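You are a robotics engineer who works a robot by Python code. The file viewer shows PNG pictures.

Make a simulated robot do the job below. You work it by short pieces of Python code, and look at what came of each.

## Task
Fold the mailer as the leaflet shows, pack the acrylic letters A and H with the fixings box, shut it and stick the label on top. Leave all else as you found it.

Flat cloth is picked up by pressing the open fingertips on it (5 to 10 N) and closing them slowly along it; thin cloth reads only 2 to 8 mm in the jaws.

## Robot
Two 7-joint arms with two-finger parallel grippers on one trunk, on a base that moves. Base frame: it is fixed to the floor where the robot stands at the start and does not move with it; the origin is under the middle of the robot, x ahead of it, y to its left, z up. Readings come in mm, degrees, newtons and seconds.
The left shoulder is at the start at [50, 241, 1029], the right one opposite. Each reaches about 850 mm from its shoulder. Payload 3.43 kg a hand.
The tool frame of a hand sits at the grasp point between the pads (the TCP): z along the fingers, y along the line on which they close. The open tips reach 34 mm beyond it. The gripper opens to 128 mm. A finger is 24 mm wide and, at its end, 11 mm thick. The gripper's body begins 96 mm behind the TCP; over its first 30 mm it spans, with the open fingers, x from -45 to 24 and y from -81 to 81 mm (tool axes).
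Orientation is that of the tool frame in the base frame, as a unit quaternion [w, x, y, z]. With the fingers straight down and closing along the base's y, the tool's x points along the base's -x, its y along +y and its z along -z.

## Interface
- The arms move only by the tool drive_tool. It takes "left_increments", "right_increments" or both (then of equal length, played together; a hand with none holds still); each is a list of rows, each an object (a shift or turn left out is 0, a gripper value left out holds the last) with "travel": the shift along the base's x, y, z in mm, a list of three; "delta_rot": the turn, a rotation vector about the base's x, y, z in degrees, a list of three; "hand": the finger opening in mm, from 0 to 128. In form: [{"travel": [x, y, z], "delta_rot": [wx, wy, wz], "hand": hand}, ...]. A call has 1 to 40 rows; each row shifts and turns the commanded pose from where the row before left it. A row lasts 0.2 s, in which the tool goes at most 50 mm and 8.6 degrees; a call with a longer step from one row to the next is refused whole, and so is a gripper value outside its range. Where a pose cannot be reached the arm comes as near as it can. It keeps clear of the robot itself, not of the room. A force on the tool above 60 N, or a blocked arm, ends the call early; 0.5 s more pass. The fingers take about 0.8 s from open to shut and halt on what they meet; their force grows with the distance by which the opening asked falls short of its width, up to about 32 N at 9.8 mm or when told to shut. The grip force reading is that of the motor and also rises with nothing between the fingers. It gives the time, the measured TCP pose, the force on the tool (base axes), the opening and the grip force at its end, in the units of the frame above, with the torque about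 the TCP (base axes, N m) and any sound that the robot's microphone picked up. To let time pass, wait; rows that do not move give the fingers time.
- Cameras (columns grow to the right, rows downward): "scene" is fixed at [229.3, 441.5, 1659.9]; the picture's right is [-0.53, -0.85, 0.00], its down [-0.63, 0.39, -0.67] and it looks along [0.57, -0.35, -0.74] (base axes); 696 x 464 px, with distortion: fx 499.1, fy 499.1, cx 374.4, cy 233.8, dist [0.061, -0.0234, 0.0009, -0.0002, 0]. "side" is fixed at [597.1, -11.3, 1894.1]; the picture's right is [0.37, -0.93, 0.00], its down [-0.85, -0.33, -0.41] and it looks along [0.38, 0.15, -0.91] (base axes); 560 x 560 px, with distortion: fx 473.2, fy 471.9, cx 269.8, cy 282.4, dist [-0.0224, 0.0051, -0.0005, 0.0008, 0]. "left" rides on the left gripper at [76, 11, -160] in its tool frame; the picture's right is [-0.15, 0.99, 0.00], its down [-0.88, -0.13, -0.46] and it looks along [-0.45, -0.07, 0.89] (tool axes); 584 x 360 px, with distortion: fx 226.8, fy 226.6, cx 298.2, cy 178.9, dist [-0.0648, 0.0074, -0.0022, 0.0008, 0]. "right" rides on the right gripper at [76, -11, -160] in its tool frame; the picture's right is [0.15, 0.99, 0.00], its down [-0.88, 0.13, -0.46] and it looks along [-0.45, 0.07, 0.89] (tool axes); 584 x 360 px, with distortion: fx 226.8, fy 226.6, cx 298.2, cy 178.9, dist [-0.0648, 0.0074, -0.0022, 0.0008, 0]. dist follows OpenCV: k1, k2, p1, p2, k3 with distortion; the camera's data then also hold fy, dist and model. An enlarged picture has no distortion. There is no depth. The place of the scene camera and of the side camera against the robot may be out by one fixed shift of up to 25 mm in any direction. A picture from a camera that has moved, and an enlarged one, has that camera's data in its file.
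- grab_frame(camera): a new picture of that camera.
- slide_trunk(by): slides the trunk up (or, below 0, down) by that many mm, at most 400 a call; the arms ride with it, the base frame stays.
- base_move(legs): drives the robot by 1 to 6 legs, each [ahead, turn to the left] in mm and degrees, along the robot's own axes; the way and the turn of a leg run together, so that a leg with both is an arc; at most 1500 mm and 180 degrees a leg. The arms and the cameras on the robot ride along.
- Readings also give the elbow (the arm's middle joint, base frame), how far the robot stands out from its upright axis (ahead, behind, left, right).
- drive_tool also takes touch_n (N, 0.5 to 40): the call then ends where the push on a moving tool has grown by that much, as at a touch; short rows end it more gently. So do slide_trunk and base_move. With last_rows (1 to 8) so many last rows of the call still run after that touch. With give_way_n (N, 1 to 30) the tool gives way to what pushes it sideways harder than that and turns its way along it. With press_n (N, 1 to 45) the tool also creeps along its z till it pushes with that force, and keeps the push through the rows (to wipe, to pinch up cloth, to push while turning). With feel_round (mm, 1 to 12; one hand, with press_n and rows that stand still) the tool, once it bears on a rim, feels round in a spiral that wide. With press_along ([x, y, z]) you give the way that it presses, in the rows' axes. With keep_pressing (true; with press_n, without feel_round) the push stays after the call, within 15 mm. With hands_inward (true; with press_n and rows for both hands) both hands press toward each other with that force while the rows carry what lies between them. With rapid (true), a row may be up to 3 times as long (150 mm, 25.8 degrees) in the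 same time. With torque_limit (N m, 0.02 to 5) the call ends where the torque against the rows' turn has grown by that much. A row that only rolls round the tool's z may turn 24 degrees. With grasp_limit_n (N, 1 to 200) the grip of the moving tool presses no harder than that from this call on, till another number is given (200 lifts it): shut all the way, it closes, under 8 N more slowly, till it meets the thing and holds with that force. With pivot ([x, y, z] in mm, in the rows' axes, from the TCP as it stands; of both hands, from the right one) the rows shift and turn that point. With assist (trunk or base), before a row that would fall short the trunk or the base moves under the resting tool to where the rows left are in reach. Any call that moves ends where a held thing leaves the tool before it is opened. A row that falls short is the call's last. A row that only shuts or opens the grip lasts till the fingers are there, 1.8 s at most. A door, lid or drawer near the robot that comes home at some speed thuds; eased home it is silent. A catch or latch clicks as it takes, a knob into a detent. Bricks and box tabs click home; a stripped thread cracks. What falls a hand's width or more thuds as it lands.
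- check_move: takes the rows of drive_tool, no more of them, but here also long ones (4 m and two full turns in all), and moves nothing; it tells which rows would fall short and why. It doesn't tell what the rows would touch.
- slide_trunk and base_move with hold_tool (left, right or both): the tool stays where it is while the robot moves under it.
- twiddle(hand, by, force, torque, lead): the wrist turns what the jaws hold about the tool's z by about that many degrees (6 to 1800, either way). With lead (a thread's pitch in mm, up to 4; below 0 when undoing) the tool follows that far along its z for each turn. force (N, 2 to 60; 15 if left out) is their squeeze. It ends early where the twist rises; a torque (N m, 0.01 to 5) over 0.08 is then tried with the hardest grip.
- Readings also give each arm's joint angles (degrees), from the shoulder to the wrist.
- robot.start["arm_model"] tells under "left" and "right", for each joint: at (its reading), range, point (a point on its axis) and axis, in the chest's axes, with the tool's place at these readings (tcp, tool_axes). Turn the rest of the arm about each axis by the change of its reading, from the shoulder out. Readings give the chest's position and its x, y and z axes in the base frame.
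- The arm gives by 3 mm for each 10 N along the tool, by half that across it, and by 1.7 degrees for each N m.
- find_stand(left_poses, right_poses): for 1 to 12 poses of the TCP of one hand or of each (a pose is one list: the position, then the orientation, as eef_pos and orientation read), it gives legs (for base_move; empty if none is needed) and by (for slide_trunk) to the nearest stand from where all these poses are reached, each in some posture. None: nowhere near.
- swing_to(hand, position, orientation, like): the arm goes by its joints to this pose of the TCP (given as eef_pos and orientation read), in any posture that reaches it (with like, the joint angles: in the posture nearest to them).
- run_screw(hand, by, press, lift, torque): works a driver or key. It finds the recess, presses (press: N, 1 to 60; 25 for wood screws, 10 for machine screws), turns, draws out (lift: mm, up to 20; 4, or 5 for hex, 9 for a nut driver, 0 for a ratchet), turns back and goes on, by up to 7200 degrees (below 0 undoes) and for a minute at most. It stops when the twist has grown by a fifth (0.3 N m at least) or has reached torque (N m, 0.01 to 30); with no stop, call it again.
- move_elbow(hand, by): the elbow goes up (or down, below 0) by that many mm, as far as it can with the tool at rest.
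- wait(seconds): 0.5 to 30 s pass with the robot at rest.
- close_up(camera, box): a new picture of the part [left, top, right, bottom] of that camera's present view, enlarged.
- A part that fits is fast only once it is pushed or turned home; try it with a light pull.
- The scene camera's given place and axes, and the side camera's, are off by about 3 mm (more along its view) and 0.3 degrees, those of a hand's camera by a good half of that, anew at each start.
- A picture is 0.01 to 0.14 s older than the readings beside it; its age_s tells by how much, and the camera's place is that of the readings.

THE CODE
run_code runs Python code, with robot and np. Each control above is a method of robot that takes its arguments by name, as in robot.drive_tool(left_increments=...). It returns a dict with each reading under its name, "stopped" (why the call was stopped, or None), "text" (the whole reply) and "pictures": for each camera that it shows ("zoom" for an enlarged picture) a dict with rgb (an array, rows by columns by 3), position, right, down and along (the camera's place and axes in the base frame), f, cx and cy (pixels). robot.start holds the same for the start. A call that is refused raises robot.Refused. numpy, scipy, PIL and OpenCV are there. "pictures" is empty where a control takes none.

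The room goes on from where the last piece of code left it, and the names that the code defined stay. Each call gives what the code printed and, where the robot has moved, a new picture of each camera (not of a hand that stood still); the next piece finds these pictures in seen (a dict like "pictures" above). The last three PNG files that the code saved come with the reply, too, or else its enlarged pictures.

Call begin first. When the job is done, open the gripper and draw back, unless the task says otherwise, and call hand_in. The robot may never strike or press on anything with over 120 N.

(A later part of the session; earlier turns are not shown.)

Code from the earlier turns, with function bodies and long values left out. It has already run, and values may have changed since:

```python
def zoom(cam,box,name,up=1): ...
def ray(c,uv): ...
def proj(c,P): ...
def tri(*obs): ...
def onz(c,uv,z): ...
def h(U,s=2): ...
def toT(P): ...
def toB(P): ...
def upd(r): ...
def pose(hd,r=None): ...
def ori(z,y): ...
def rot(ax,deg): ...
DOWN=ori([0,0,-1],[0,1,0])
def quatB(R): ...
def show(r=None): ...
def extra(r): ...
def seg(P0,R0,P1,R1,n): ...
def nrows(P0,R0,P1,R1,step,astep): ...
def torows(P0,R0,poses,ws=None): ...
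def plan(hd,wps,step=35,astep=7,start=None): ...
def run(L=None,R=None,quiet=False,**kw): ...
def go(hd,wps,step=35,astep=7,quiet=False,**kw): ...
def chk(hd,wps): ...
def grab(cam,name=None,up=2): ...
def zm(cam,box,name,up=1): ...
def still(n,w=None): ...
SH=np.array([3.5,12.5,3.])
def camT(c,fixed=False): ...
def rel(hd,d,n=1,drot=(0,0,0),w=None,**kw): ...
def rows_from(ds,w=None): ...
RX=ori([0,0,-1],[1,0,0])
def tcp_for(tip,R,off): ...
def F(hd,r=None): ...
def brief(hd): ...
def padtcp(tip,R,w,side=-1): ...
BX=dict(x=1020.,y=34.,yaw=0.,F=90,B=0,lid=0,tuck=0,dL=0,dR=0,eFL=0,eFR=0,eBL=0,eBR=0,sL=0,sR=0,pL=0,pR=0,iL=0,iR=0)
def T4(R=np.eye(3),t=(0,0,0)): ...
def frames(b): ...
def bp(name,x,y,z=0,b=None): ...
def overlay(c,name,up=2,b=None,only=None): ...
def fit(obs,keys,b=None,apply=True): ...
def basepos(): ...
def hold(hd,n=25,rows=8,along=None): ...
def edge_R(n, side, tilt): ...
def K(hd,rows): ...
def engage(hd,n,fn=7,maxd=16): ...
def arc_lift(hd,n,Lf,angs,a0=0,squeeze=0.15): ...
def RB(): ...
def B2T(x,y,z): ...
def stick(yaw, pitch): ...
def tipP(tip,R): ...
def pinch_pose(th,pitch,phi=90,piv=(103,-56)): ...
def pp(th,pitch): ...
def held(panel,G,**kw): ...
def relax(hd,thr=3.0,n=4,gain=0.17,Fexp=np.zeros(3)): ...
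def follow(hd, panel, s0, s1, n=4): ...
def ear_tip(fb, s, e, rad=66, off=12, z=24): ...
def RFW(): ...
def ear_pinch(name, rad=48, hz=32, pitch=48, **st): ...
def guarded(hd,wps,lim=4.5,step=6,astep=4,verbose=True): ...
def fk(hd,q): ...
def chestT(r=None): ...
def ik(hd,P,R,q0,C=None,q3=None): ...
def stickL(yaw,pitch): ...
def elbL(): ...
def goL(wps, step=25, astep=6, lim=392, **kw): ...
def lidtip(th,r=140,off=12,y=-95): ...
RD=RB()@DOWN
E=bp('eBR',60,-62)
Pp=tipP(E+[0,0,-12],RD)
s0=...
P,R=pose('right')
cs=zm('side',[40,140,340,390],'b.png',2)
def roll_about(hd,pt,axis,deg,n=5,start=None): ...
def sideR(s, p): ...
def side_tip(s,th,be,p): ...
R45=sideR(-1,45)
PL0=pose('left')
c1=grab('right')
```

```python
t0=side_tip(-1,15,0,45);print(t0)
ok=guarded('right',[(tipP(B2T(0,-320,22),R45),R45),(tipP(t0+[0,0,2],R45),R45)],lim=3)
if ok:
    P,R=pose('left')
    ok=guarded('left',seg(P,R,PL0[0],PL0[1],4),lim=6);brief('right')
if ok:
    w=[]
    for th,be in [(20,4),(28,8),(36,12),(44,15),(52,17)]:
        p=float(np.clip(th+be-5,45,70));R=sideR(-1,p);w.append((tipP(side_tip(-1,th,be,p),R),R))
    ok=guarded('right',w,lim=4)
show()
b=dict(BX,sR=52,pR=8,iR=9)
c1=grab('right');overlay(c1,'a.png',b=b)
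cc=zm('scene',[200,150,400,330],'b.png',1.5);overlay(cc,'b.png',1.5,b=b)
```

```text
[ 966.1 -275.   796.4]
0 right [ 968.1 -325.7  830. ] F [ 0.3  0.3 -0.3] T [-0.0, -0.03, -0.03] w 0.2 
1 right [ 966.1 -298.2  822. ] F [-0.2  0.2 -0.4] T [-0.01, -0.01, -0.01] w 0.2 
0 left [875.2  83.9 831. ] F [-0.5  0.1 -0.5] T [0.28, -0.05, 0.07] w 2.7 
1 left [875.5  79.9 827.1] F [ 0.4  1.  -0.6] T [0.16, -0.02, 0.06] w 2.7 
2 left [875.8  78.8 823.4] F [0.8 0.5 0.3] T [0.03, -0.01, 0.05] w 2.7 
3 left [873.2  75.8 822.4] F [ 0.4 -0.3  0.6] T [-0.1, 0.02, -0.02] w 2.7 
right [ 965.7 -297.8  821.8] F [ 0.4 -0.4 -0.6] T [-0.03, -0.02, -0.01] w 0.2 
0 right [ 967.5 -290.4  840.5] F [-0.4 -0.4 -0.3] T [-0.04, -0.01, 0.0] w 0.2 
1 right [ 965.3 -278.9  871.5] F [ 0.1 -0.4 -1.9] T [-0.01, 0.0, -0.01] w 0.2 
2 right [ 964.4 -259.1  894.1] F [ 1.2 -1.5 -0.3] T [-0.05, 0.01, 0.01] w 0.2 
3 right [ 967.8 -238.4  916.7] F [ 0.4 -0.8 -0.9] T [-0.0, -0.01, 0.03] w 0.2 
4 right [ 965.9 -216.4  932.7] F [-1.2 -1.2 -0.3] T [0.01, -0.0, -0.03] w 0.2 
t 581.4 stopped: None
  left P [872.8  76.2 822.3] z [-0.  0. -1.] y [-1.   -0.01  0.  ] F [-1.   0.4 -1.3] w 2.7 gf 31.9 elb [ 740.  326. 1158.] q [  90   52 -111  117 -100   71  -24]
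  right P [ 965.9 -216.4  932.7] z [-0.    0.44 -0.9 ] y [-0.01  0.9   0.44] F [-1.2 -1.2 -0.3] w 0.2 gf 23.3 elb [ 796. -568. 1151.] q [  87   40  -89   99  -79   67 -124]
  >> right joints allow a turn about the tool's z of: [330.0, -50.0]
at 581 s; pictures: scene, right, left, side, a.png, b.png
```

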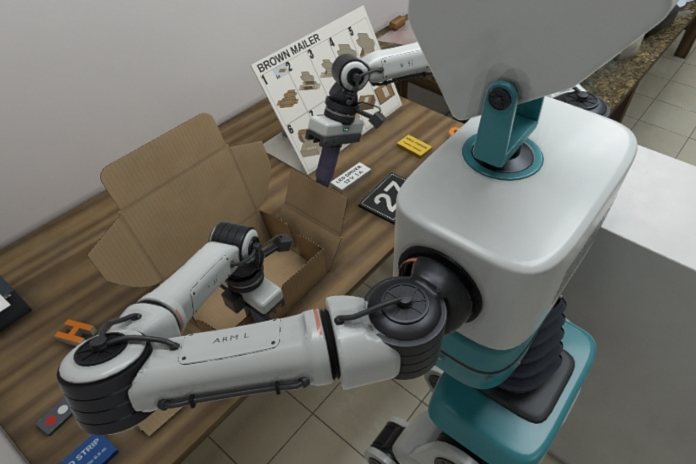

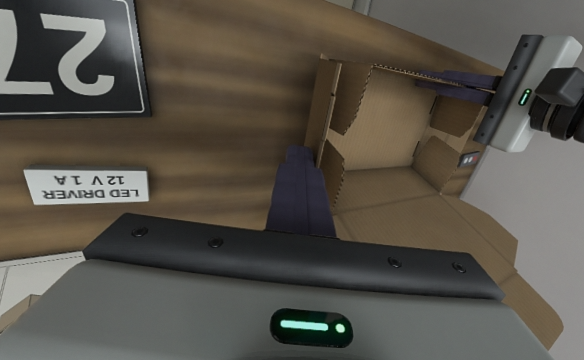

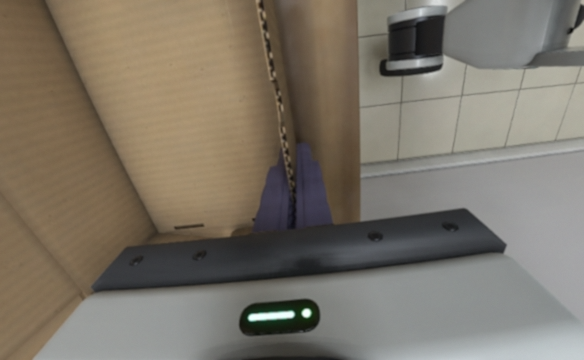

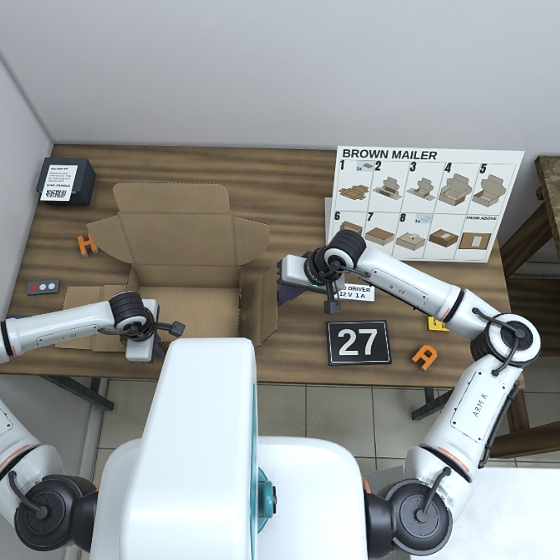

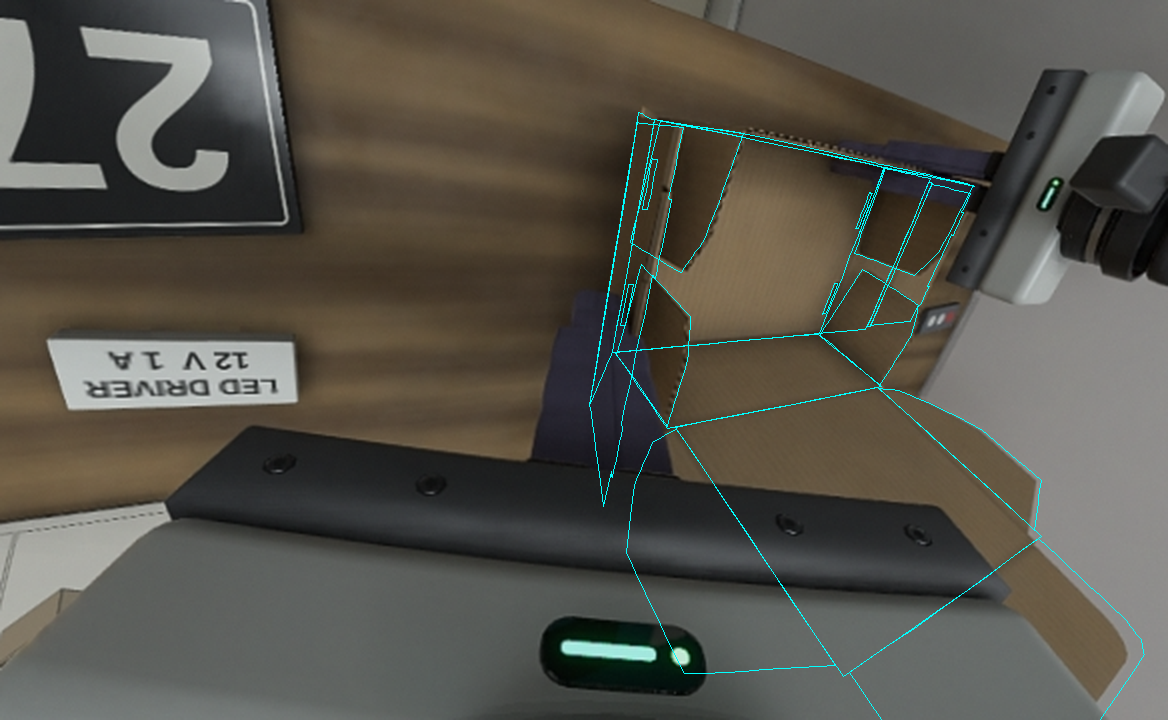

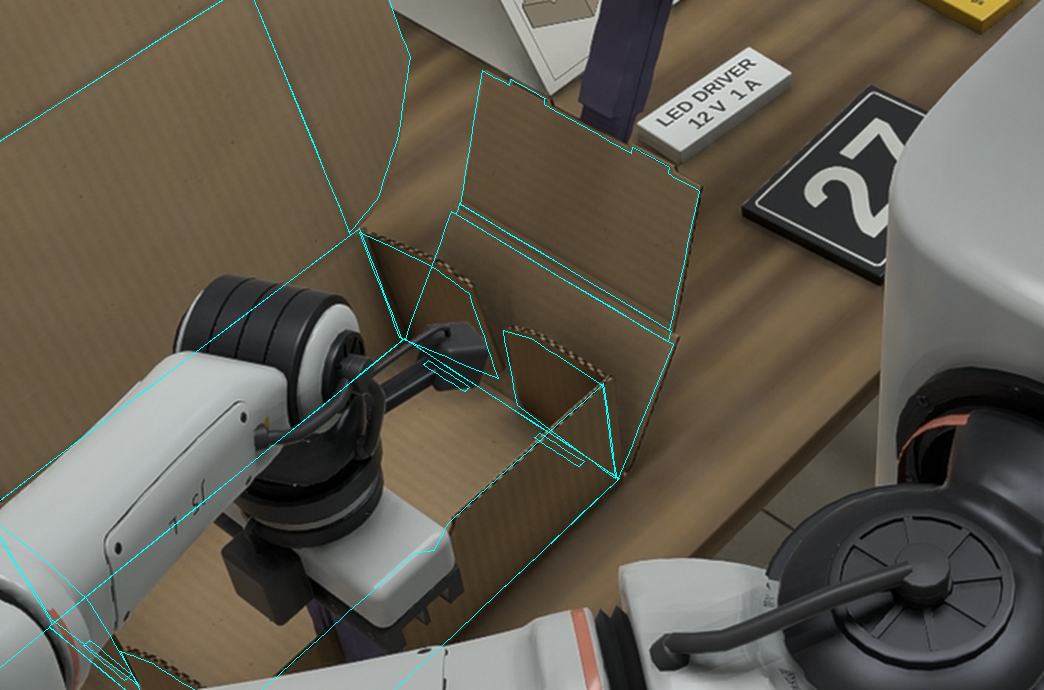

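```python
rel('left',[2,0,-3],2,quiet=True);run(L=still(3),quiet=True);brief('left')
R=sideR(-1,70)
ok=guarded('right',[(tipP(side_tip(-1,th,be,70),R),R) for th,be in [(62,18),(72,19),(81,20),(88,22),(91,26)]],lim=4)
b=dict(BX,sR=90,pR=13,iR=13)
c1=grab('right');overlay(c1,'a.png',b=b)
cc=zm('scene',[200,150,400,330],'b.png',1.5);overlay(cc,'b.png',1.5,b=b)
go('right',[(tipP(side_tip(-1,th,be,70),R),R) for th,be in [(80,15),(68,10),(56,6),(46,4)]],step=10,quiet=True)
run(R=still(3));
cc=zm('scene',[200,150,400,330],'c.png',1.5);overlay(cc,'c.png',1.5,b=dict(BX,sR=58,pR=3,iR=3))
```

```text
left [874.9  75.7 819.1] F [-1.3 -0.3  4.3] T [-0.05, 0.02, 0.01] w 2.7 
0 right [ 965.4 -186.9  949.2] F [-0.8 -1.3 -0.5] T [0.01, 0.04, -0.06] w 0.2 
1 right [ 966.1 -163.5  961.3] F [-1.3 -0.1  0.6] T [-0.03, 0.0, -0.02] w 0.2 
2 right [ 965.4 -141.5  958.5] F [ 1.1 -0.9 -1. ] T [-0.01, -0.01, -0.03] w 0.2 
3 right [ 962.  -119.2  965.8] F [ 0.4 -1.8 -0.9] T [-0.03, -0.02, -0.01] w 0.2 
4 right [ 963.9 -108.2  962.4] F [-1.9 -2.   0.1] T [-0.01, 0.07, 0.04] w 0.2 
t 594.1 stopped: None
  left P [875.4  75.9 819.1] z [-0.01  0.   -1.  ] y [-1.   -0.02  0.01] F [-0.2  0.8  4.8] w 2.7 gf 32.4 elb [ 743.  325. 1153.] q [  90   51 -111  116 -100   71  -23]
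  right P [ 966.2 -247.8  913.7] z [-0.    0.34 -0.94] y [-0.01  0.94  0.34] F [-0.3  0.  -0.1] w 0.2 gf 23.7 elb [ 794. -573. 1150.] q [  86   41  -90   99  -83   71 -124]
  >> right joints allow a turn about the tool's z of: [300.0, -40.0]
at 594 s; pictures: scene, right, side, a.png, b.png, c.png
```

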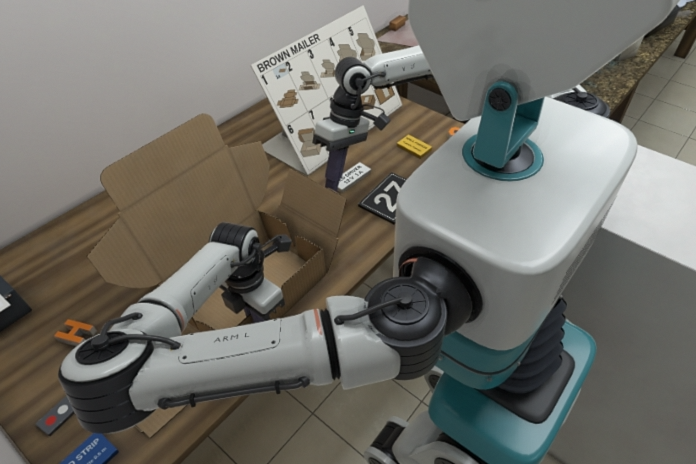

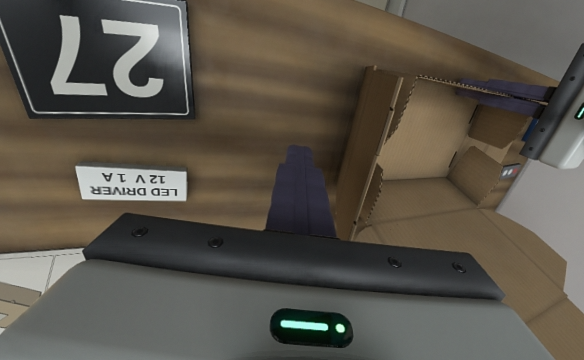

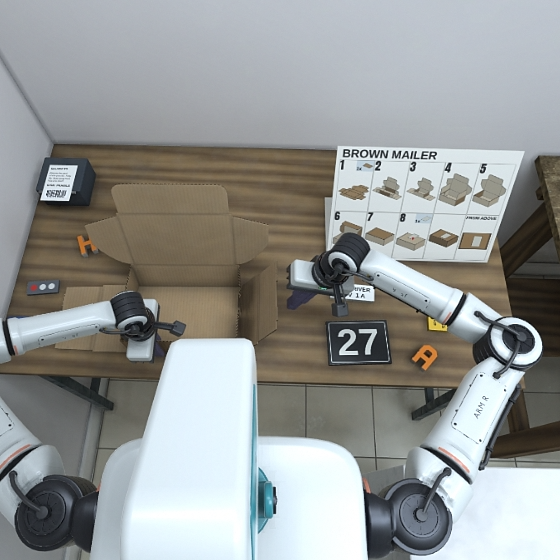

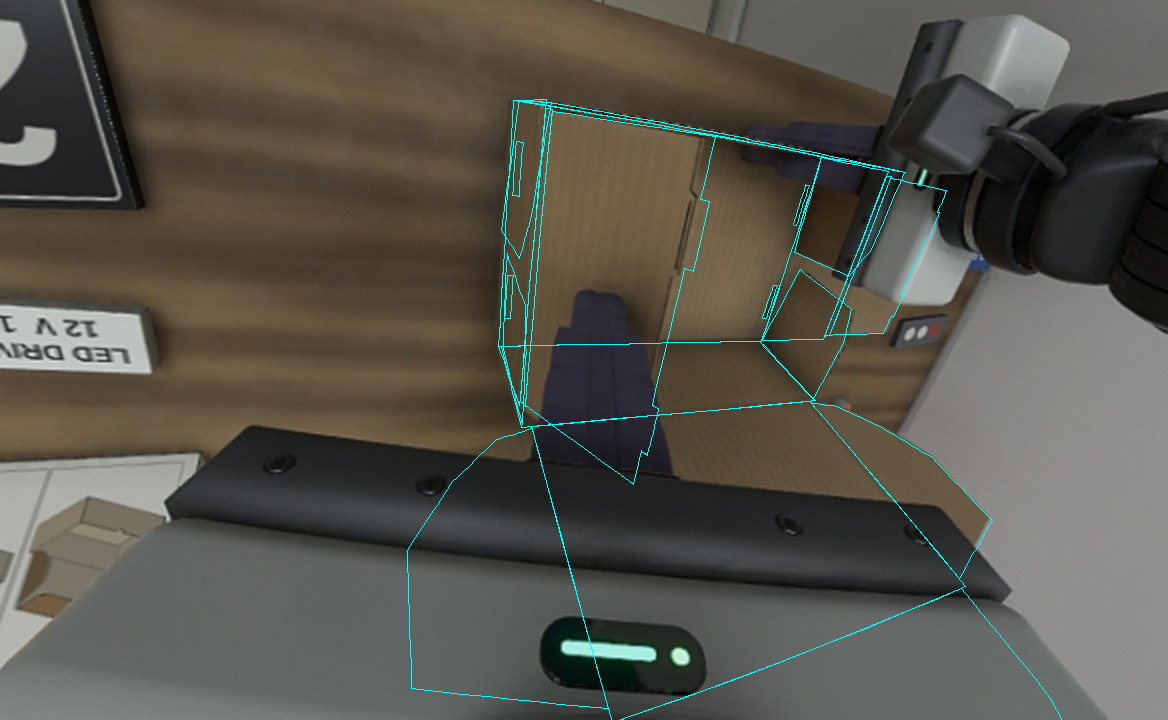

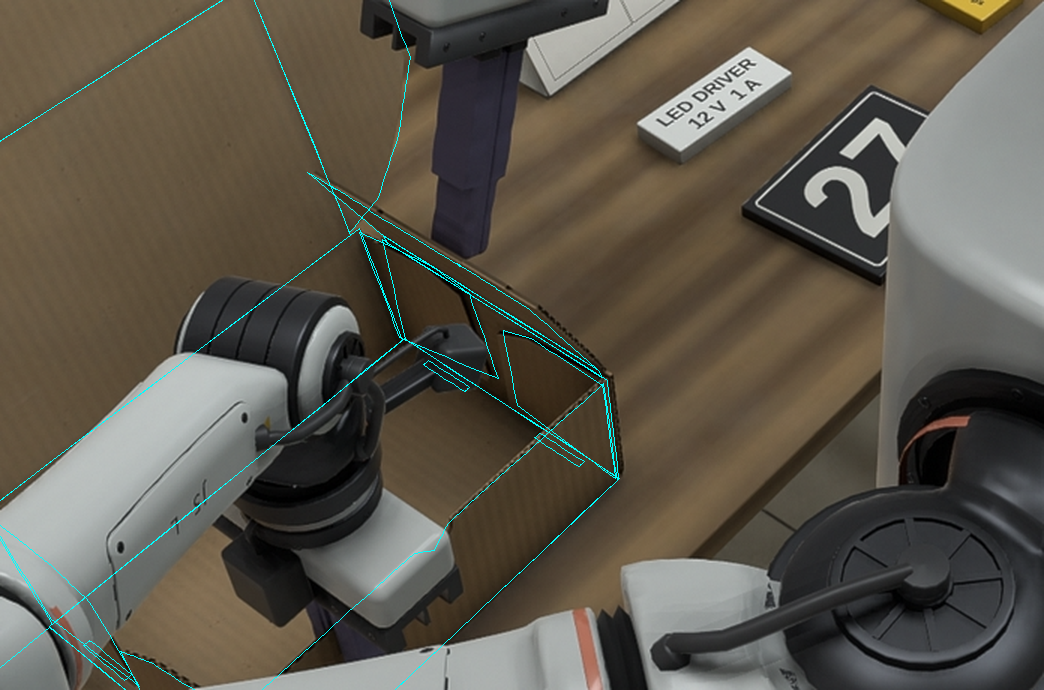

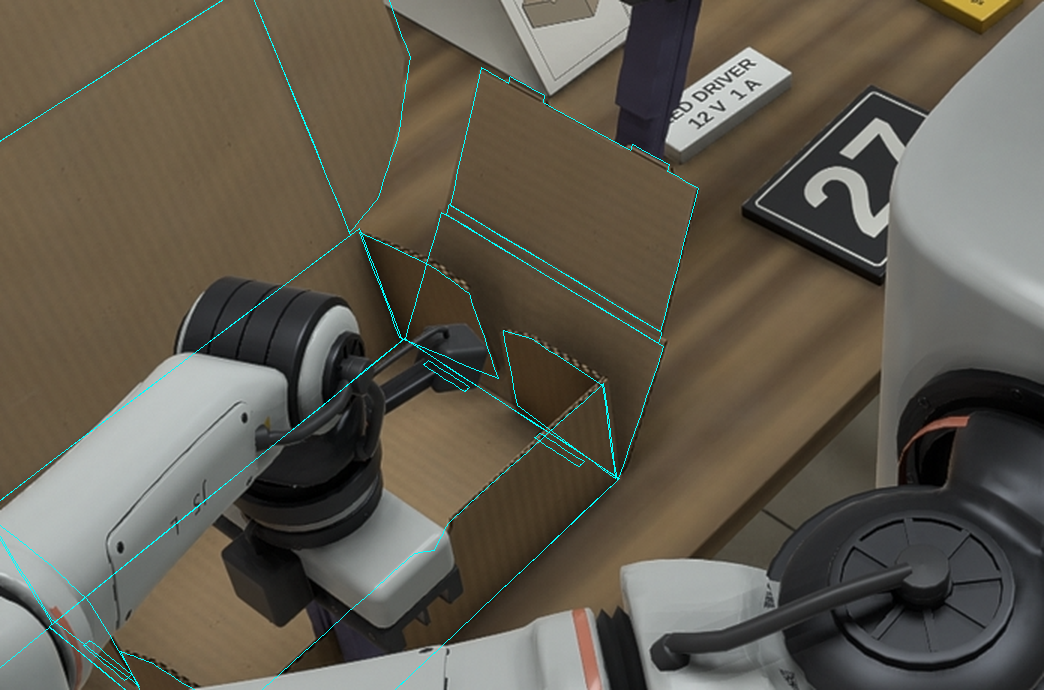

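```python
import inspect
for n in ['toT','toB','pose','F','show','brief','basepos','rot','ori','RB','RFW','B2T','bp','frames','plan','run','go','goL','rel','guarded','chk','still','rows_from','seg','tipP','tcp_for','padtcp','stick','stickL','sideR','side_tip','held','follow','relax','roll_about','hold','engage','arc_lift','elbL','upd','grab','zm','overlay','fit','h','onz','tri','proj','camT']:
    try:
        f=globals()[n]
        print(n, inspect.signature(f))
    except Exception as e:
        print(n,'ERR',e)
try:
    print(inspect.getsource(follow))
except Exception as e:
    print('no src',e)
print(BX)
print(K, SH)
show()
```

```text
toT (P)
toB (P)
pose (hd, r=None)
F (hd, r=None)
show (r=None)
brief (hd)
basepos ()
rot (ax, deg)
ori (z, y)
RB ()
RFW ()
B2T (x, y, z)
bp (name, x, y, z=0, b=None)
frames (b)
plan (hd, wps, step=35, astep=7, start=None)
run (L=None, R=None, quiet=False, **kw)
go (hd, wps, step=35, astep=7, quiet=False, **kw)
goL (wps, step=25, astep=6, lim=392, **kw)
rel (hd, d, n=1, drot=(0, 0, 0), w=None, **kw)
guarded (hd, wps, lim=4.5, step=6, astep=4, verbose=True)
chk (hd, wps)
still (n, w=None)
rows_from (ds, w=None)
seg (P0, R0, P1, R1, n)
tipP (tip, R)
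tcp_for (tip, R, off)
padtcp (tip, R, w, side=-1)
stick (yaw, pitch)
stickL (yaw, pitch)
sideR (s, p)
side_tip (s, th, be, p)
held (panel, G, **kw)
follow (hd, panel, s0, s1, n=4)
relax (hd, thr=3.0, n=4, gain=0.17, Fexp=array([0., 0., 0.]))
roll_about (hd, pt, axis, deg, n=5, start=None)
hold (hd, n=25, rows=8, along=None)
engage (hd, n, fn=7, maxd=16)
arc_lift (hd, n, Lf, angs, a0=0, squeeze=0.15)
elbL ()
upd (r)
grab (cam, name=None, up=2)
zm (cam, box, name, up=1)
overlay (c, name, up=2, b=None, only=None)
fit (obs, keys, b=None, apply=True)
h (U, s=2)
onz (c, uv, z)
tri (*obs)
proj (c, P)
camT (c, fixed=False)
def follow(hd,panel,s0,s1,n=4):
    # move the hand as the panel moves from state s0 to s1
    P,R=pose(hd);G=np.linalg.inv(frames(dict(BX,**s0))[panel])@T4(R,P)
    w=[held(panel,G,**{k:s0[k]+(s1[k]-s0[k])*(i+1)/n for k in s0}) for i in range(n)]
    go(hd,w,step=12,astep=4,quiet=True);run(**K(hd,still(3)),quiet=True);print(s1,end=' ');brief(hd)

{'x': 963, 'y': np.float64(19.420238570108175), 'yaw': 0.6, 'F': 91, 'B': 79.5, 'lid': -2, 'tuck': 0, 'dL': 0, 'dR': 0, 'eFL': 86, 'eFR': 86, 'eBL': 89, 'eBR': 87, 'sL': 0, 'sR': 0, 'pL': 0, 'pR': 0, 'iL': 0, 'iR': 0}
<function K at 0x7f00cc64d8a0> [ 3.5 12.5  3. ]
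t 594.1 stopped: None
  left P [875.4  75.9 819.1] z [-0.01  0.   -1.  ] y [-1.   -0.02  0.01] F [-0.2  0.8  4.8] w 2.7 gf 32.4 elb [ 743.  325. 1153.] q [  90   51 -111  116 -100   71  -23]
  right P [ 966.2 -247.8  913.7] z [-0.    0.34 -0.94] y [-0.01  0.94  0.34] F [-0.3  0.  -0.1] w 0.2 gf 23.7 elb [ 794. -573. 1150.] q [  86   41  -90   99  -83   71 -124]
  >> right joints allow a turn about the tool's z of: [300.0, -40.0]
at 594 s; pictures: none, as the robot has not moved
```

```python
BX.update(sR=58,pR=3,iR=3)
P,R=pose('right')
go('right',[(P+[0,-40,0],R),(P+[-10,-70,130],RB()@DOWN)],step=25,quiet=True);brief('right')
c1=grab('scene');c2=grab('side')
overlay(c1,'a.png',2);overlay(c2,'b.png',2)
```

```text
right [ 954.5 -317.  1044.8] F [-0.2 -0.5  0.8] T [0.01, 0.02, 0.01] w 0.2
at 596 s; pictures: scene, right, side, a.png, b.png
```

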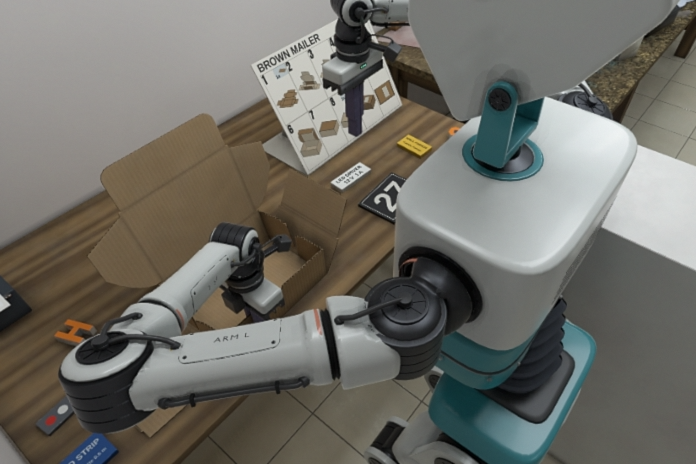

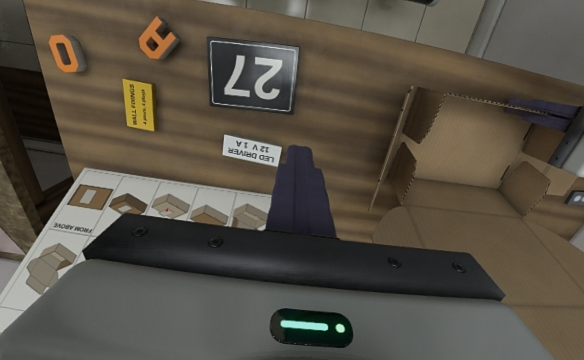

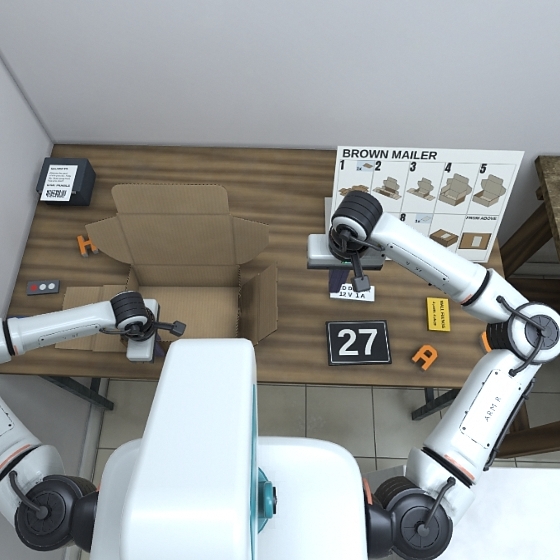

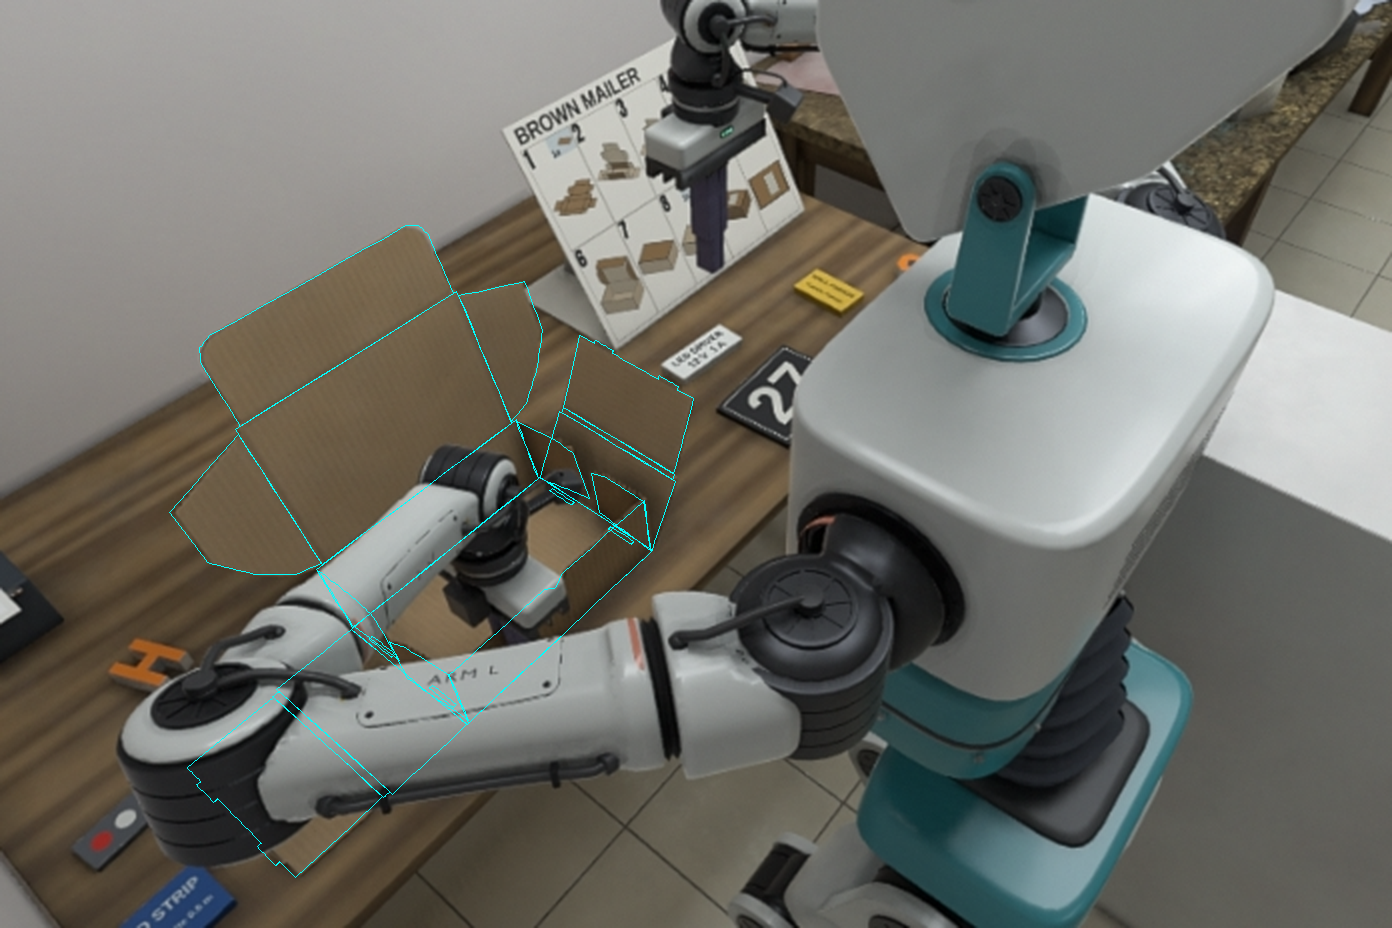

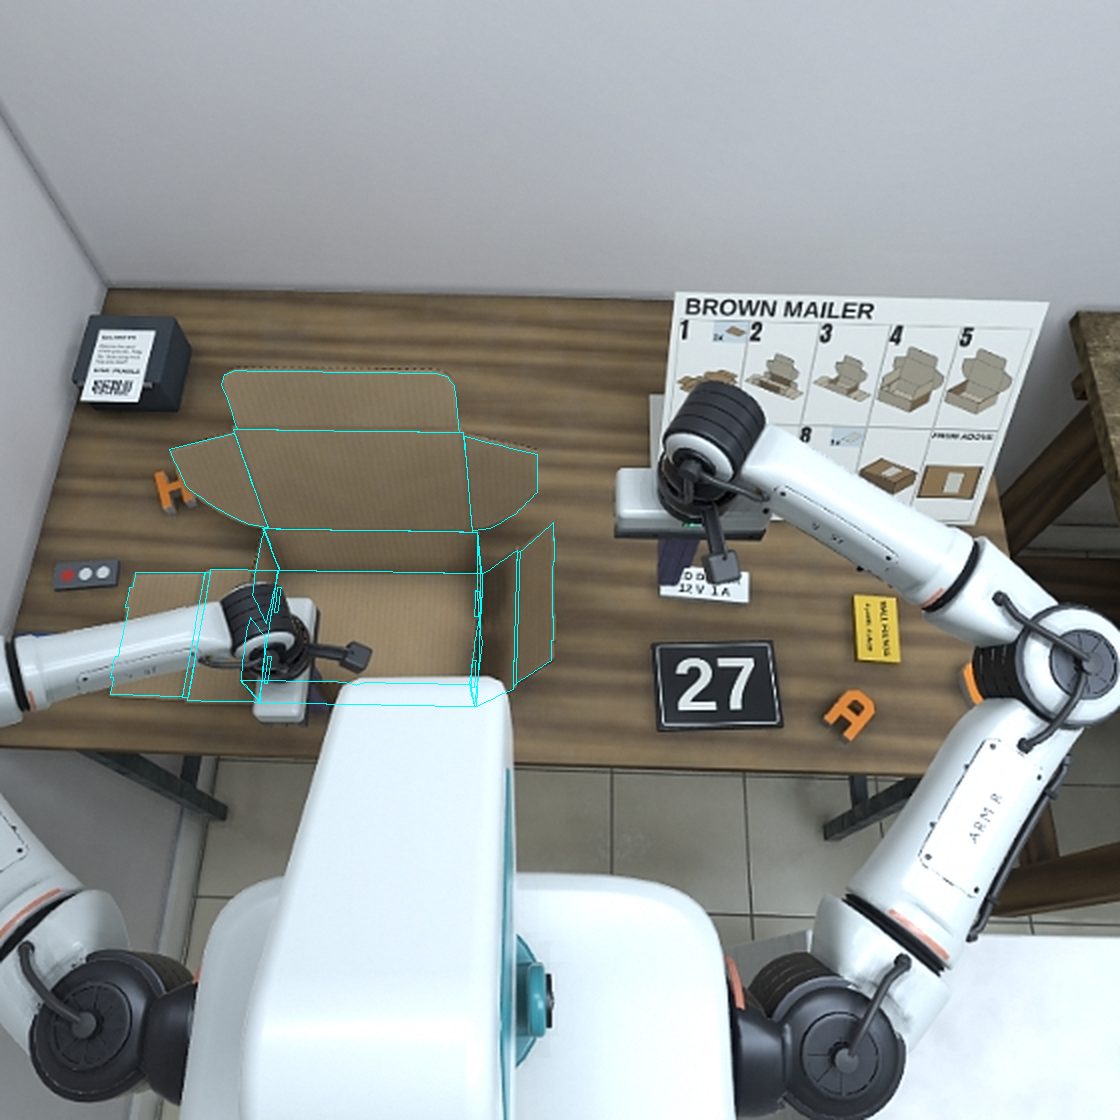

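```python
P,R=pose('right')
go('right',[(P+[-30,-130,40],R)],step=30,quiet=True);brief('right')
rel('left',[0,0,1.6],1,quiet=True);run(L=still(3),quiet=True);brief('left')
y0=BX['y']
P0=pose('left')[0]
ok=guarded('left',[(P0+[0,-d,0],pose('left')[1]) for d in (35,70,105,140)],lim=7,step=10)
P1=pose('left')[0];BX['y']=y0+(P1-P0)[1];BX['x']+=(P1-P0)[0];print(BX['x'],BX['y'])
c1=grab('scene');c2=grab('side')
overlay(c1,'a.png',2);overlay(c2,'b.png',2)
```

```text
right [ 926.9 -448.2 1084.6] F [0.5 0.4 0. ] T [0.0, 0.01, -0.01] w 0.2 
left [875.4  75.8 819.1] F [ 0.4 -0.4  0.2] T [-0.01, -0.07, 0.13] w 2.7 
0 left [876.1  40.  820.3] F [0.3 0.3 2.2] T [-0.07, -0.04, 0.05] w 2.7 
1 left [874.6   4.1 819.9] F [-0.   2.6  5.9] T [-0.08, -0.0, 0.07] w 2.7 
2 left [875.8 -28.3 820.6] F [-0.7  2.8  7.3] T [-0.09, 0.01, 0.02] w 2.7 
HALT at 2
963.3329129827565 -84.75105867124287
at 603 s; pictures: scene, right, left, side, a.png, b.png
```

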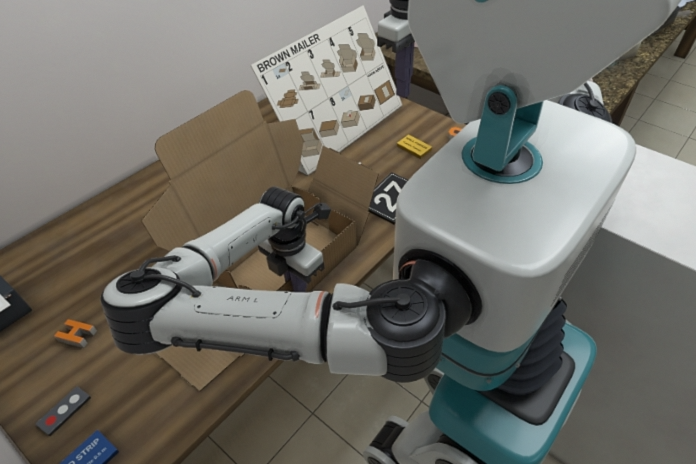

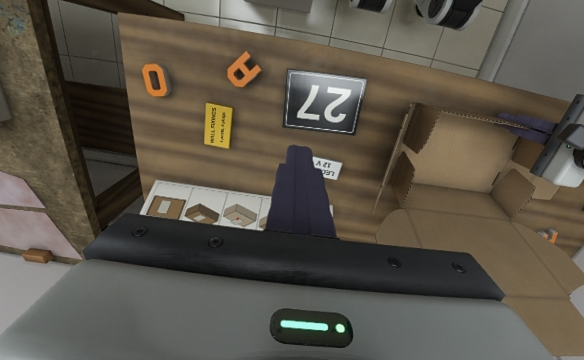

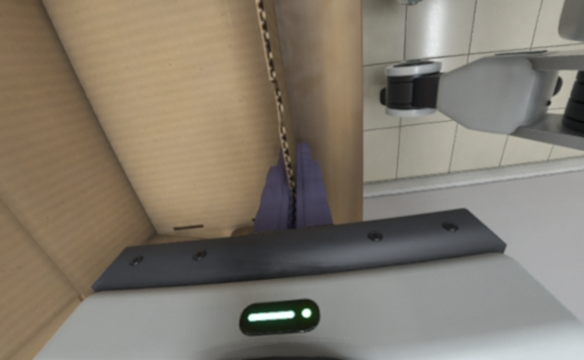

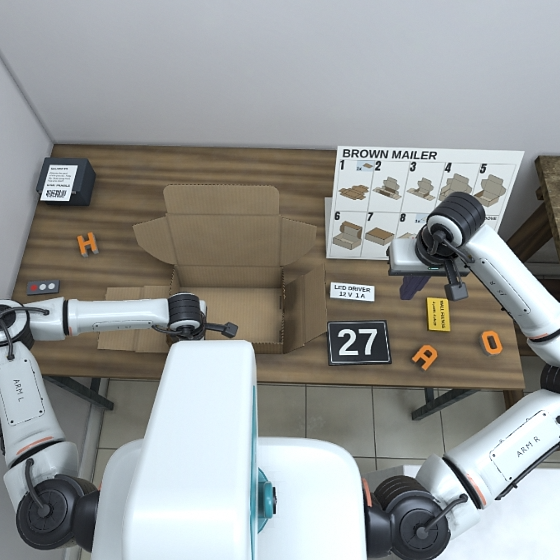

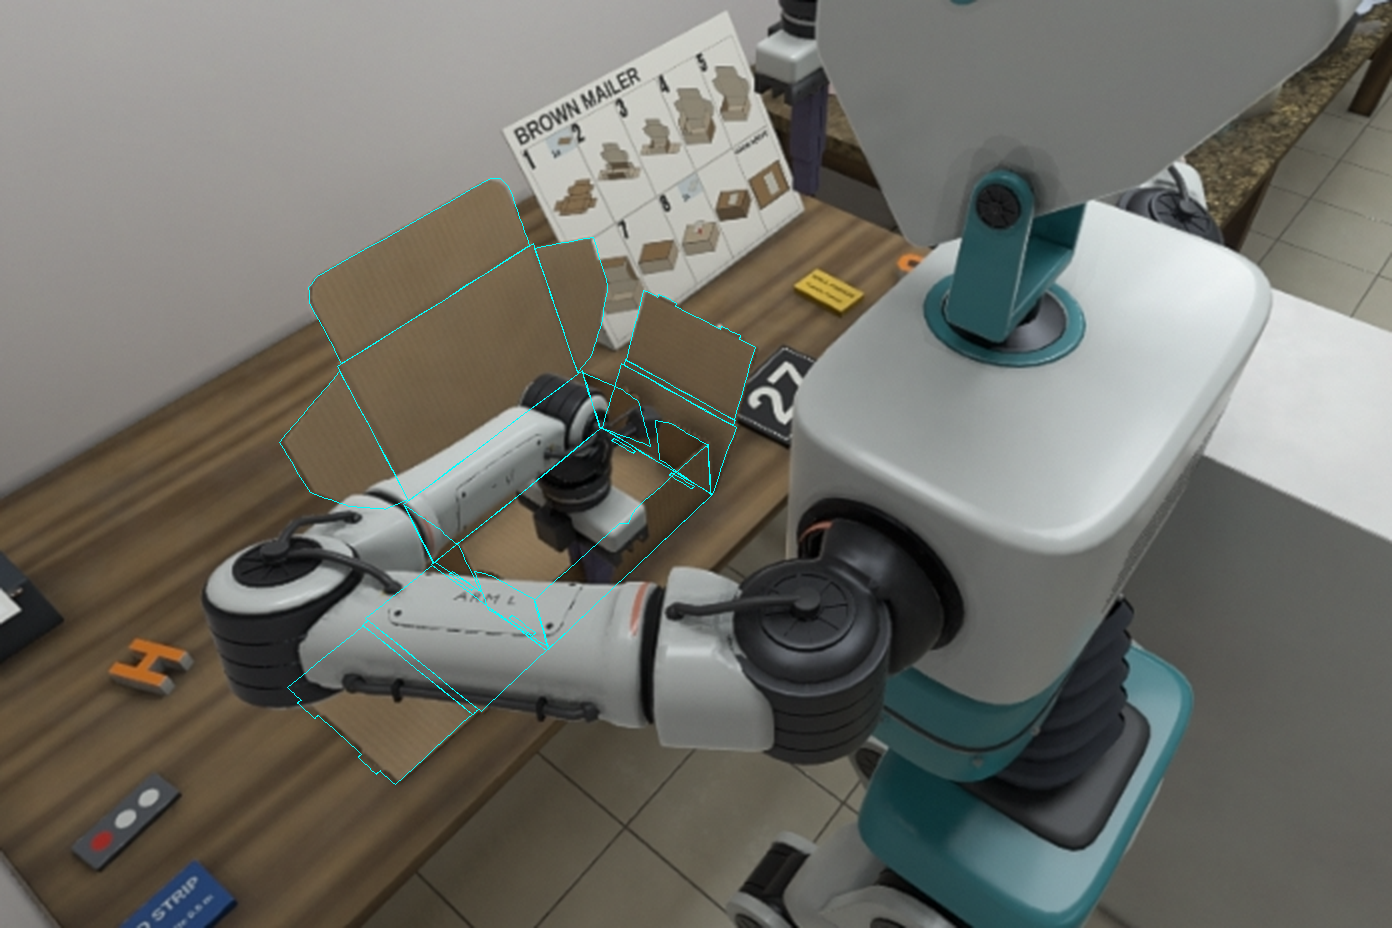

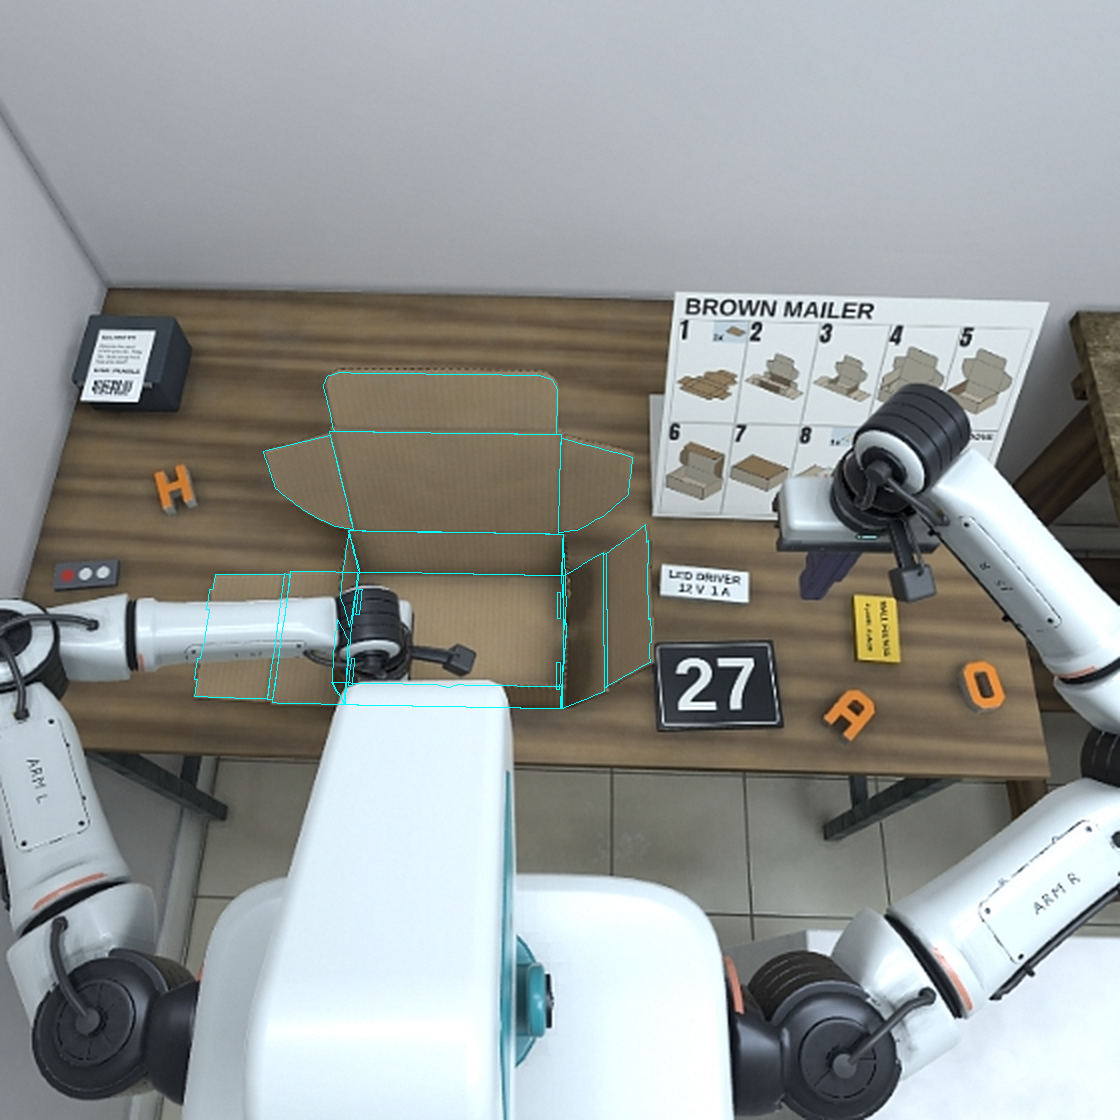

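```python
rel('left',[0,0,2.4],1,quiet=True);run(L=still(3),quiet=True);brief('left')
P0=pose('left')[0];y0=BX['y']
rel('left',[0,-35,0],4,quiet=True);run(L=still(3),quiet=True);brief('left')
P1=pose('left')[0];BX['y']=y0+(P1-P0)[1];BX['x']+=(P1-P0)[0];print(BX['x'],BX['y'])
relax('left',1.5)
run(L=still(4,30),quiet=True);brief('left')
rel('left',[0,0,130],5,quiet=True);brief('left')
P,R=pose('left')
goL([(P+[0,110,60],R)])
show()
for p in (45,55):
    R=sideR(1,p);t=side_tip(1,0,0,p)
    print(p,t,tipP(t,R))
```

```text
left [875.4 -28.5 821. ] F [ 0.1  0.2 -0.4] T [-0.04, -0.03, -0.01] w 2.7 
left [877.1 -63.3 820.4] F [-0.3 -0.2 -1.4] T [-0.03, 0.01, 0.04] w 2.7 
965.0672280468693 -119.49241948596048
left [877.1 -63.3 820.4] F [-0.3 -0.2 -1.4] T [-0.03, 0.01, 0.04] w 2.7 
left [877.3 -63.2 820.4] F [ 1.7 -0.3  0.4] T [-0.04, -0.05, 0.01] w 29.5 
left [874.5 -61.2 950.7] F [-0.4 -0.1 -0.3] T [-0.02, -0.0, 0.06] w 29.5 
ok elbow [ 743.  316. 1220.] [106  49 -92 117 -76  94 -22]
t 610.6 stopped: None
  left P [ 873.8   48.3 1010.4] z [-0.01 -0.   -1.  ] y [-1.   -0.01  0.01] F [ 0.5  0.5 -0.6] w 29.5 gf 0.0 elb [ 743.  316. 1220.] q [106  49 -92 117 -76  94 -22]
  right P [ 926.6 -448.4 1083.3] z [-0.  0. -1.] y [-0.01  1.    0.  ] F [ 1.2  0.7 -0.4] w 0.2 gf 23.8 elb [ 725. -640. 1215.] q [ 107   58  -82  101  -76  110 -134]
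  >> left joints allow a turn about the tool's z of: [150.0, -200.0]
45 [961.9 181.2 748.8] [961.7 205.3 772.8]
55 [961.9 187.2 746.4] [961.7 206.7 774.3]
at 611 s; pictures: scene, left, side
```

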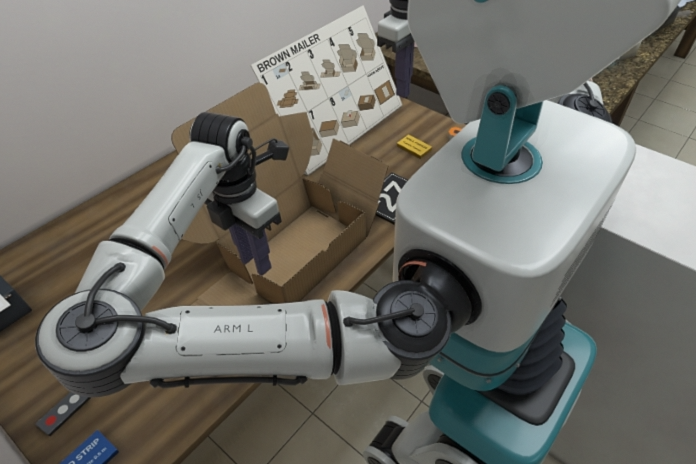

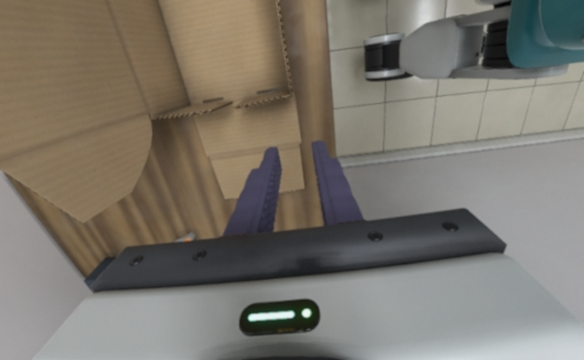

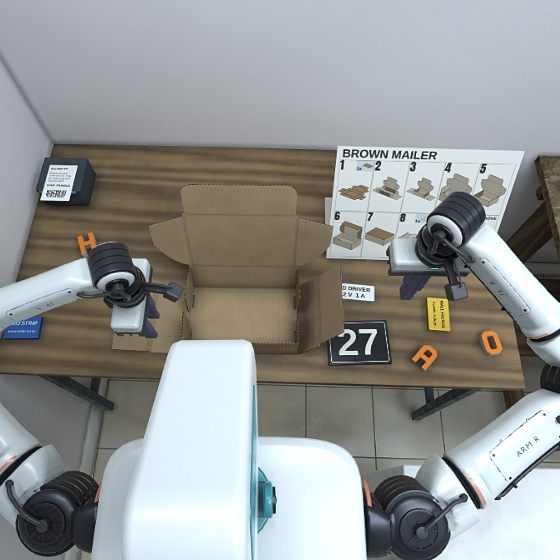

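```python
P,R=pose('left')
Rl=sideR(1,45)
print(goL([(P+[30,60,0],RB()@DOWN),(tipP(B2T(0,345,100),Rl),Rl)]))
Rr=RB()@RX
wps=[(B2T(-88.5,-200,270),Rr),(B2T(-88.5,-55,200),Rr,36),(B2T(-88.5,-55,150),Rr,36)]
chk('right',wps)
go('right',wps,step=30,quiet=True);show()
cr=grab('right');c1=grab('scene');c2=grab('side')
overlay(cr,'a.png',2);overlay(c1,'b.png',2)
```

```text
short by [ -3.9 -15.2  15.9]
  >> left hand out of reach, approached as far as the arm can: row 4 (row 4: joint 7 at its end (1 is at the shoulder); short by 20.0 mm and 5.0 degrees)
  >> left joints allow a turn about the tool's z of: [0.0, -340.0]
False
every row is in reach
t 623.6 stopped: None
  left P [957.2 233.9 921.7] z [ 0.   -0.65 -0.76] y [-0.01  0.76 -0.65] F [ 0.9 -0.1  0.6] w 29.5 gf 0.0 elb [ 672.  334. 1016.] q [  38   51  -11   73  -88  109 -173]
  right P [ 879.3 -172.7  930.9] z [-0. -0. -1.] y [ 1.    0.01 -0.  ] F [0.4 0.1 0. ] w 36.1 gf 0.2 elb [ 841. -465. 1214.] q [ 102   19 -101  106  -81   80   -4]
  >> right joints allow a turn about the tool's z of: [180.0, -160.0]
at 624 s; pictures: scene, right, left, side, a.png, b.png
```

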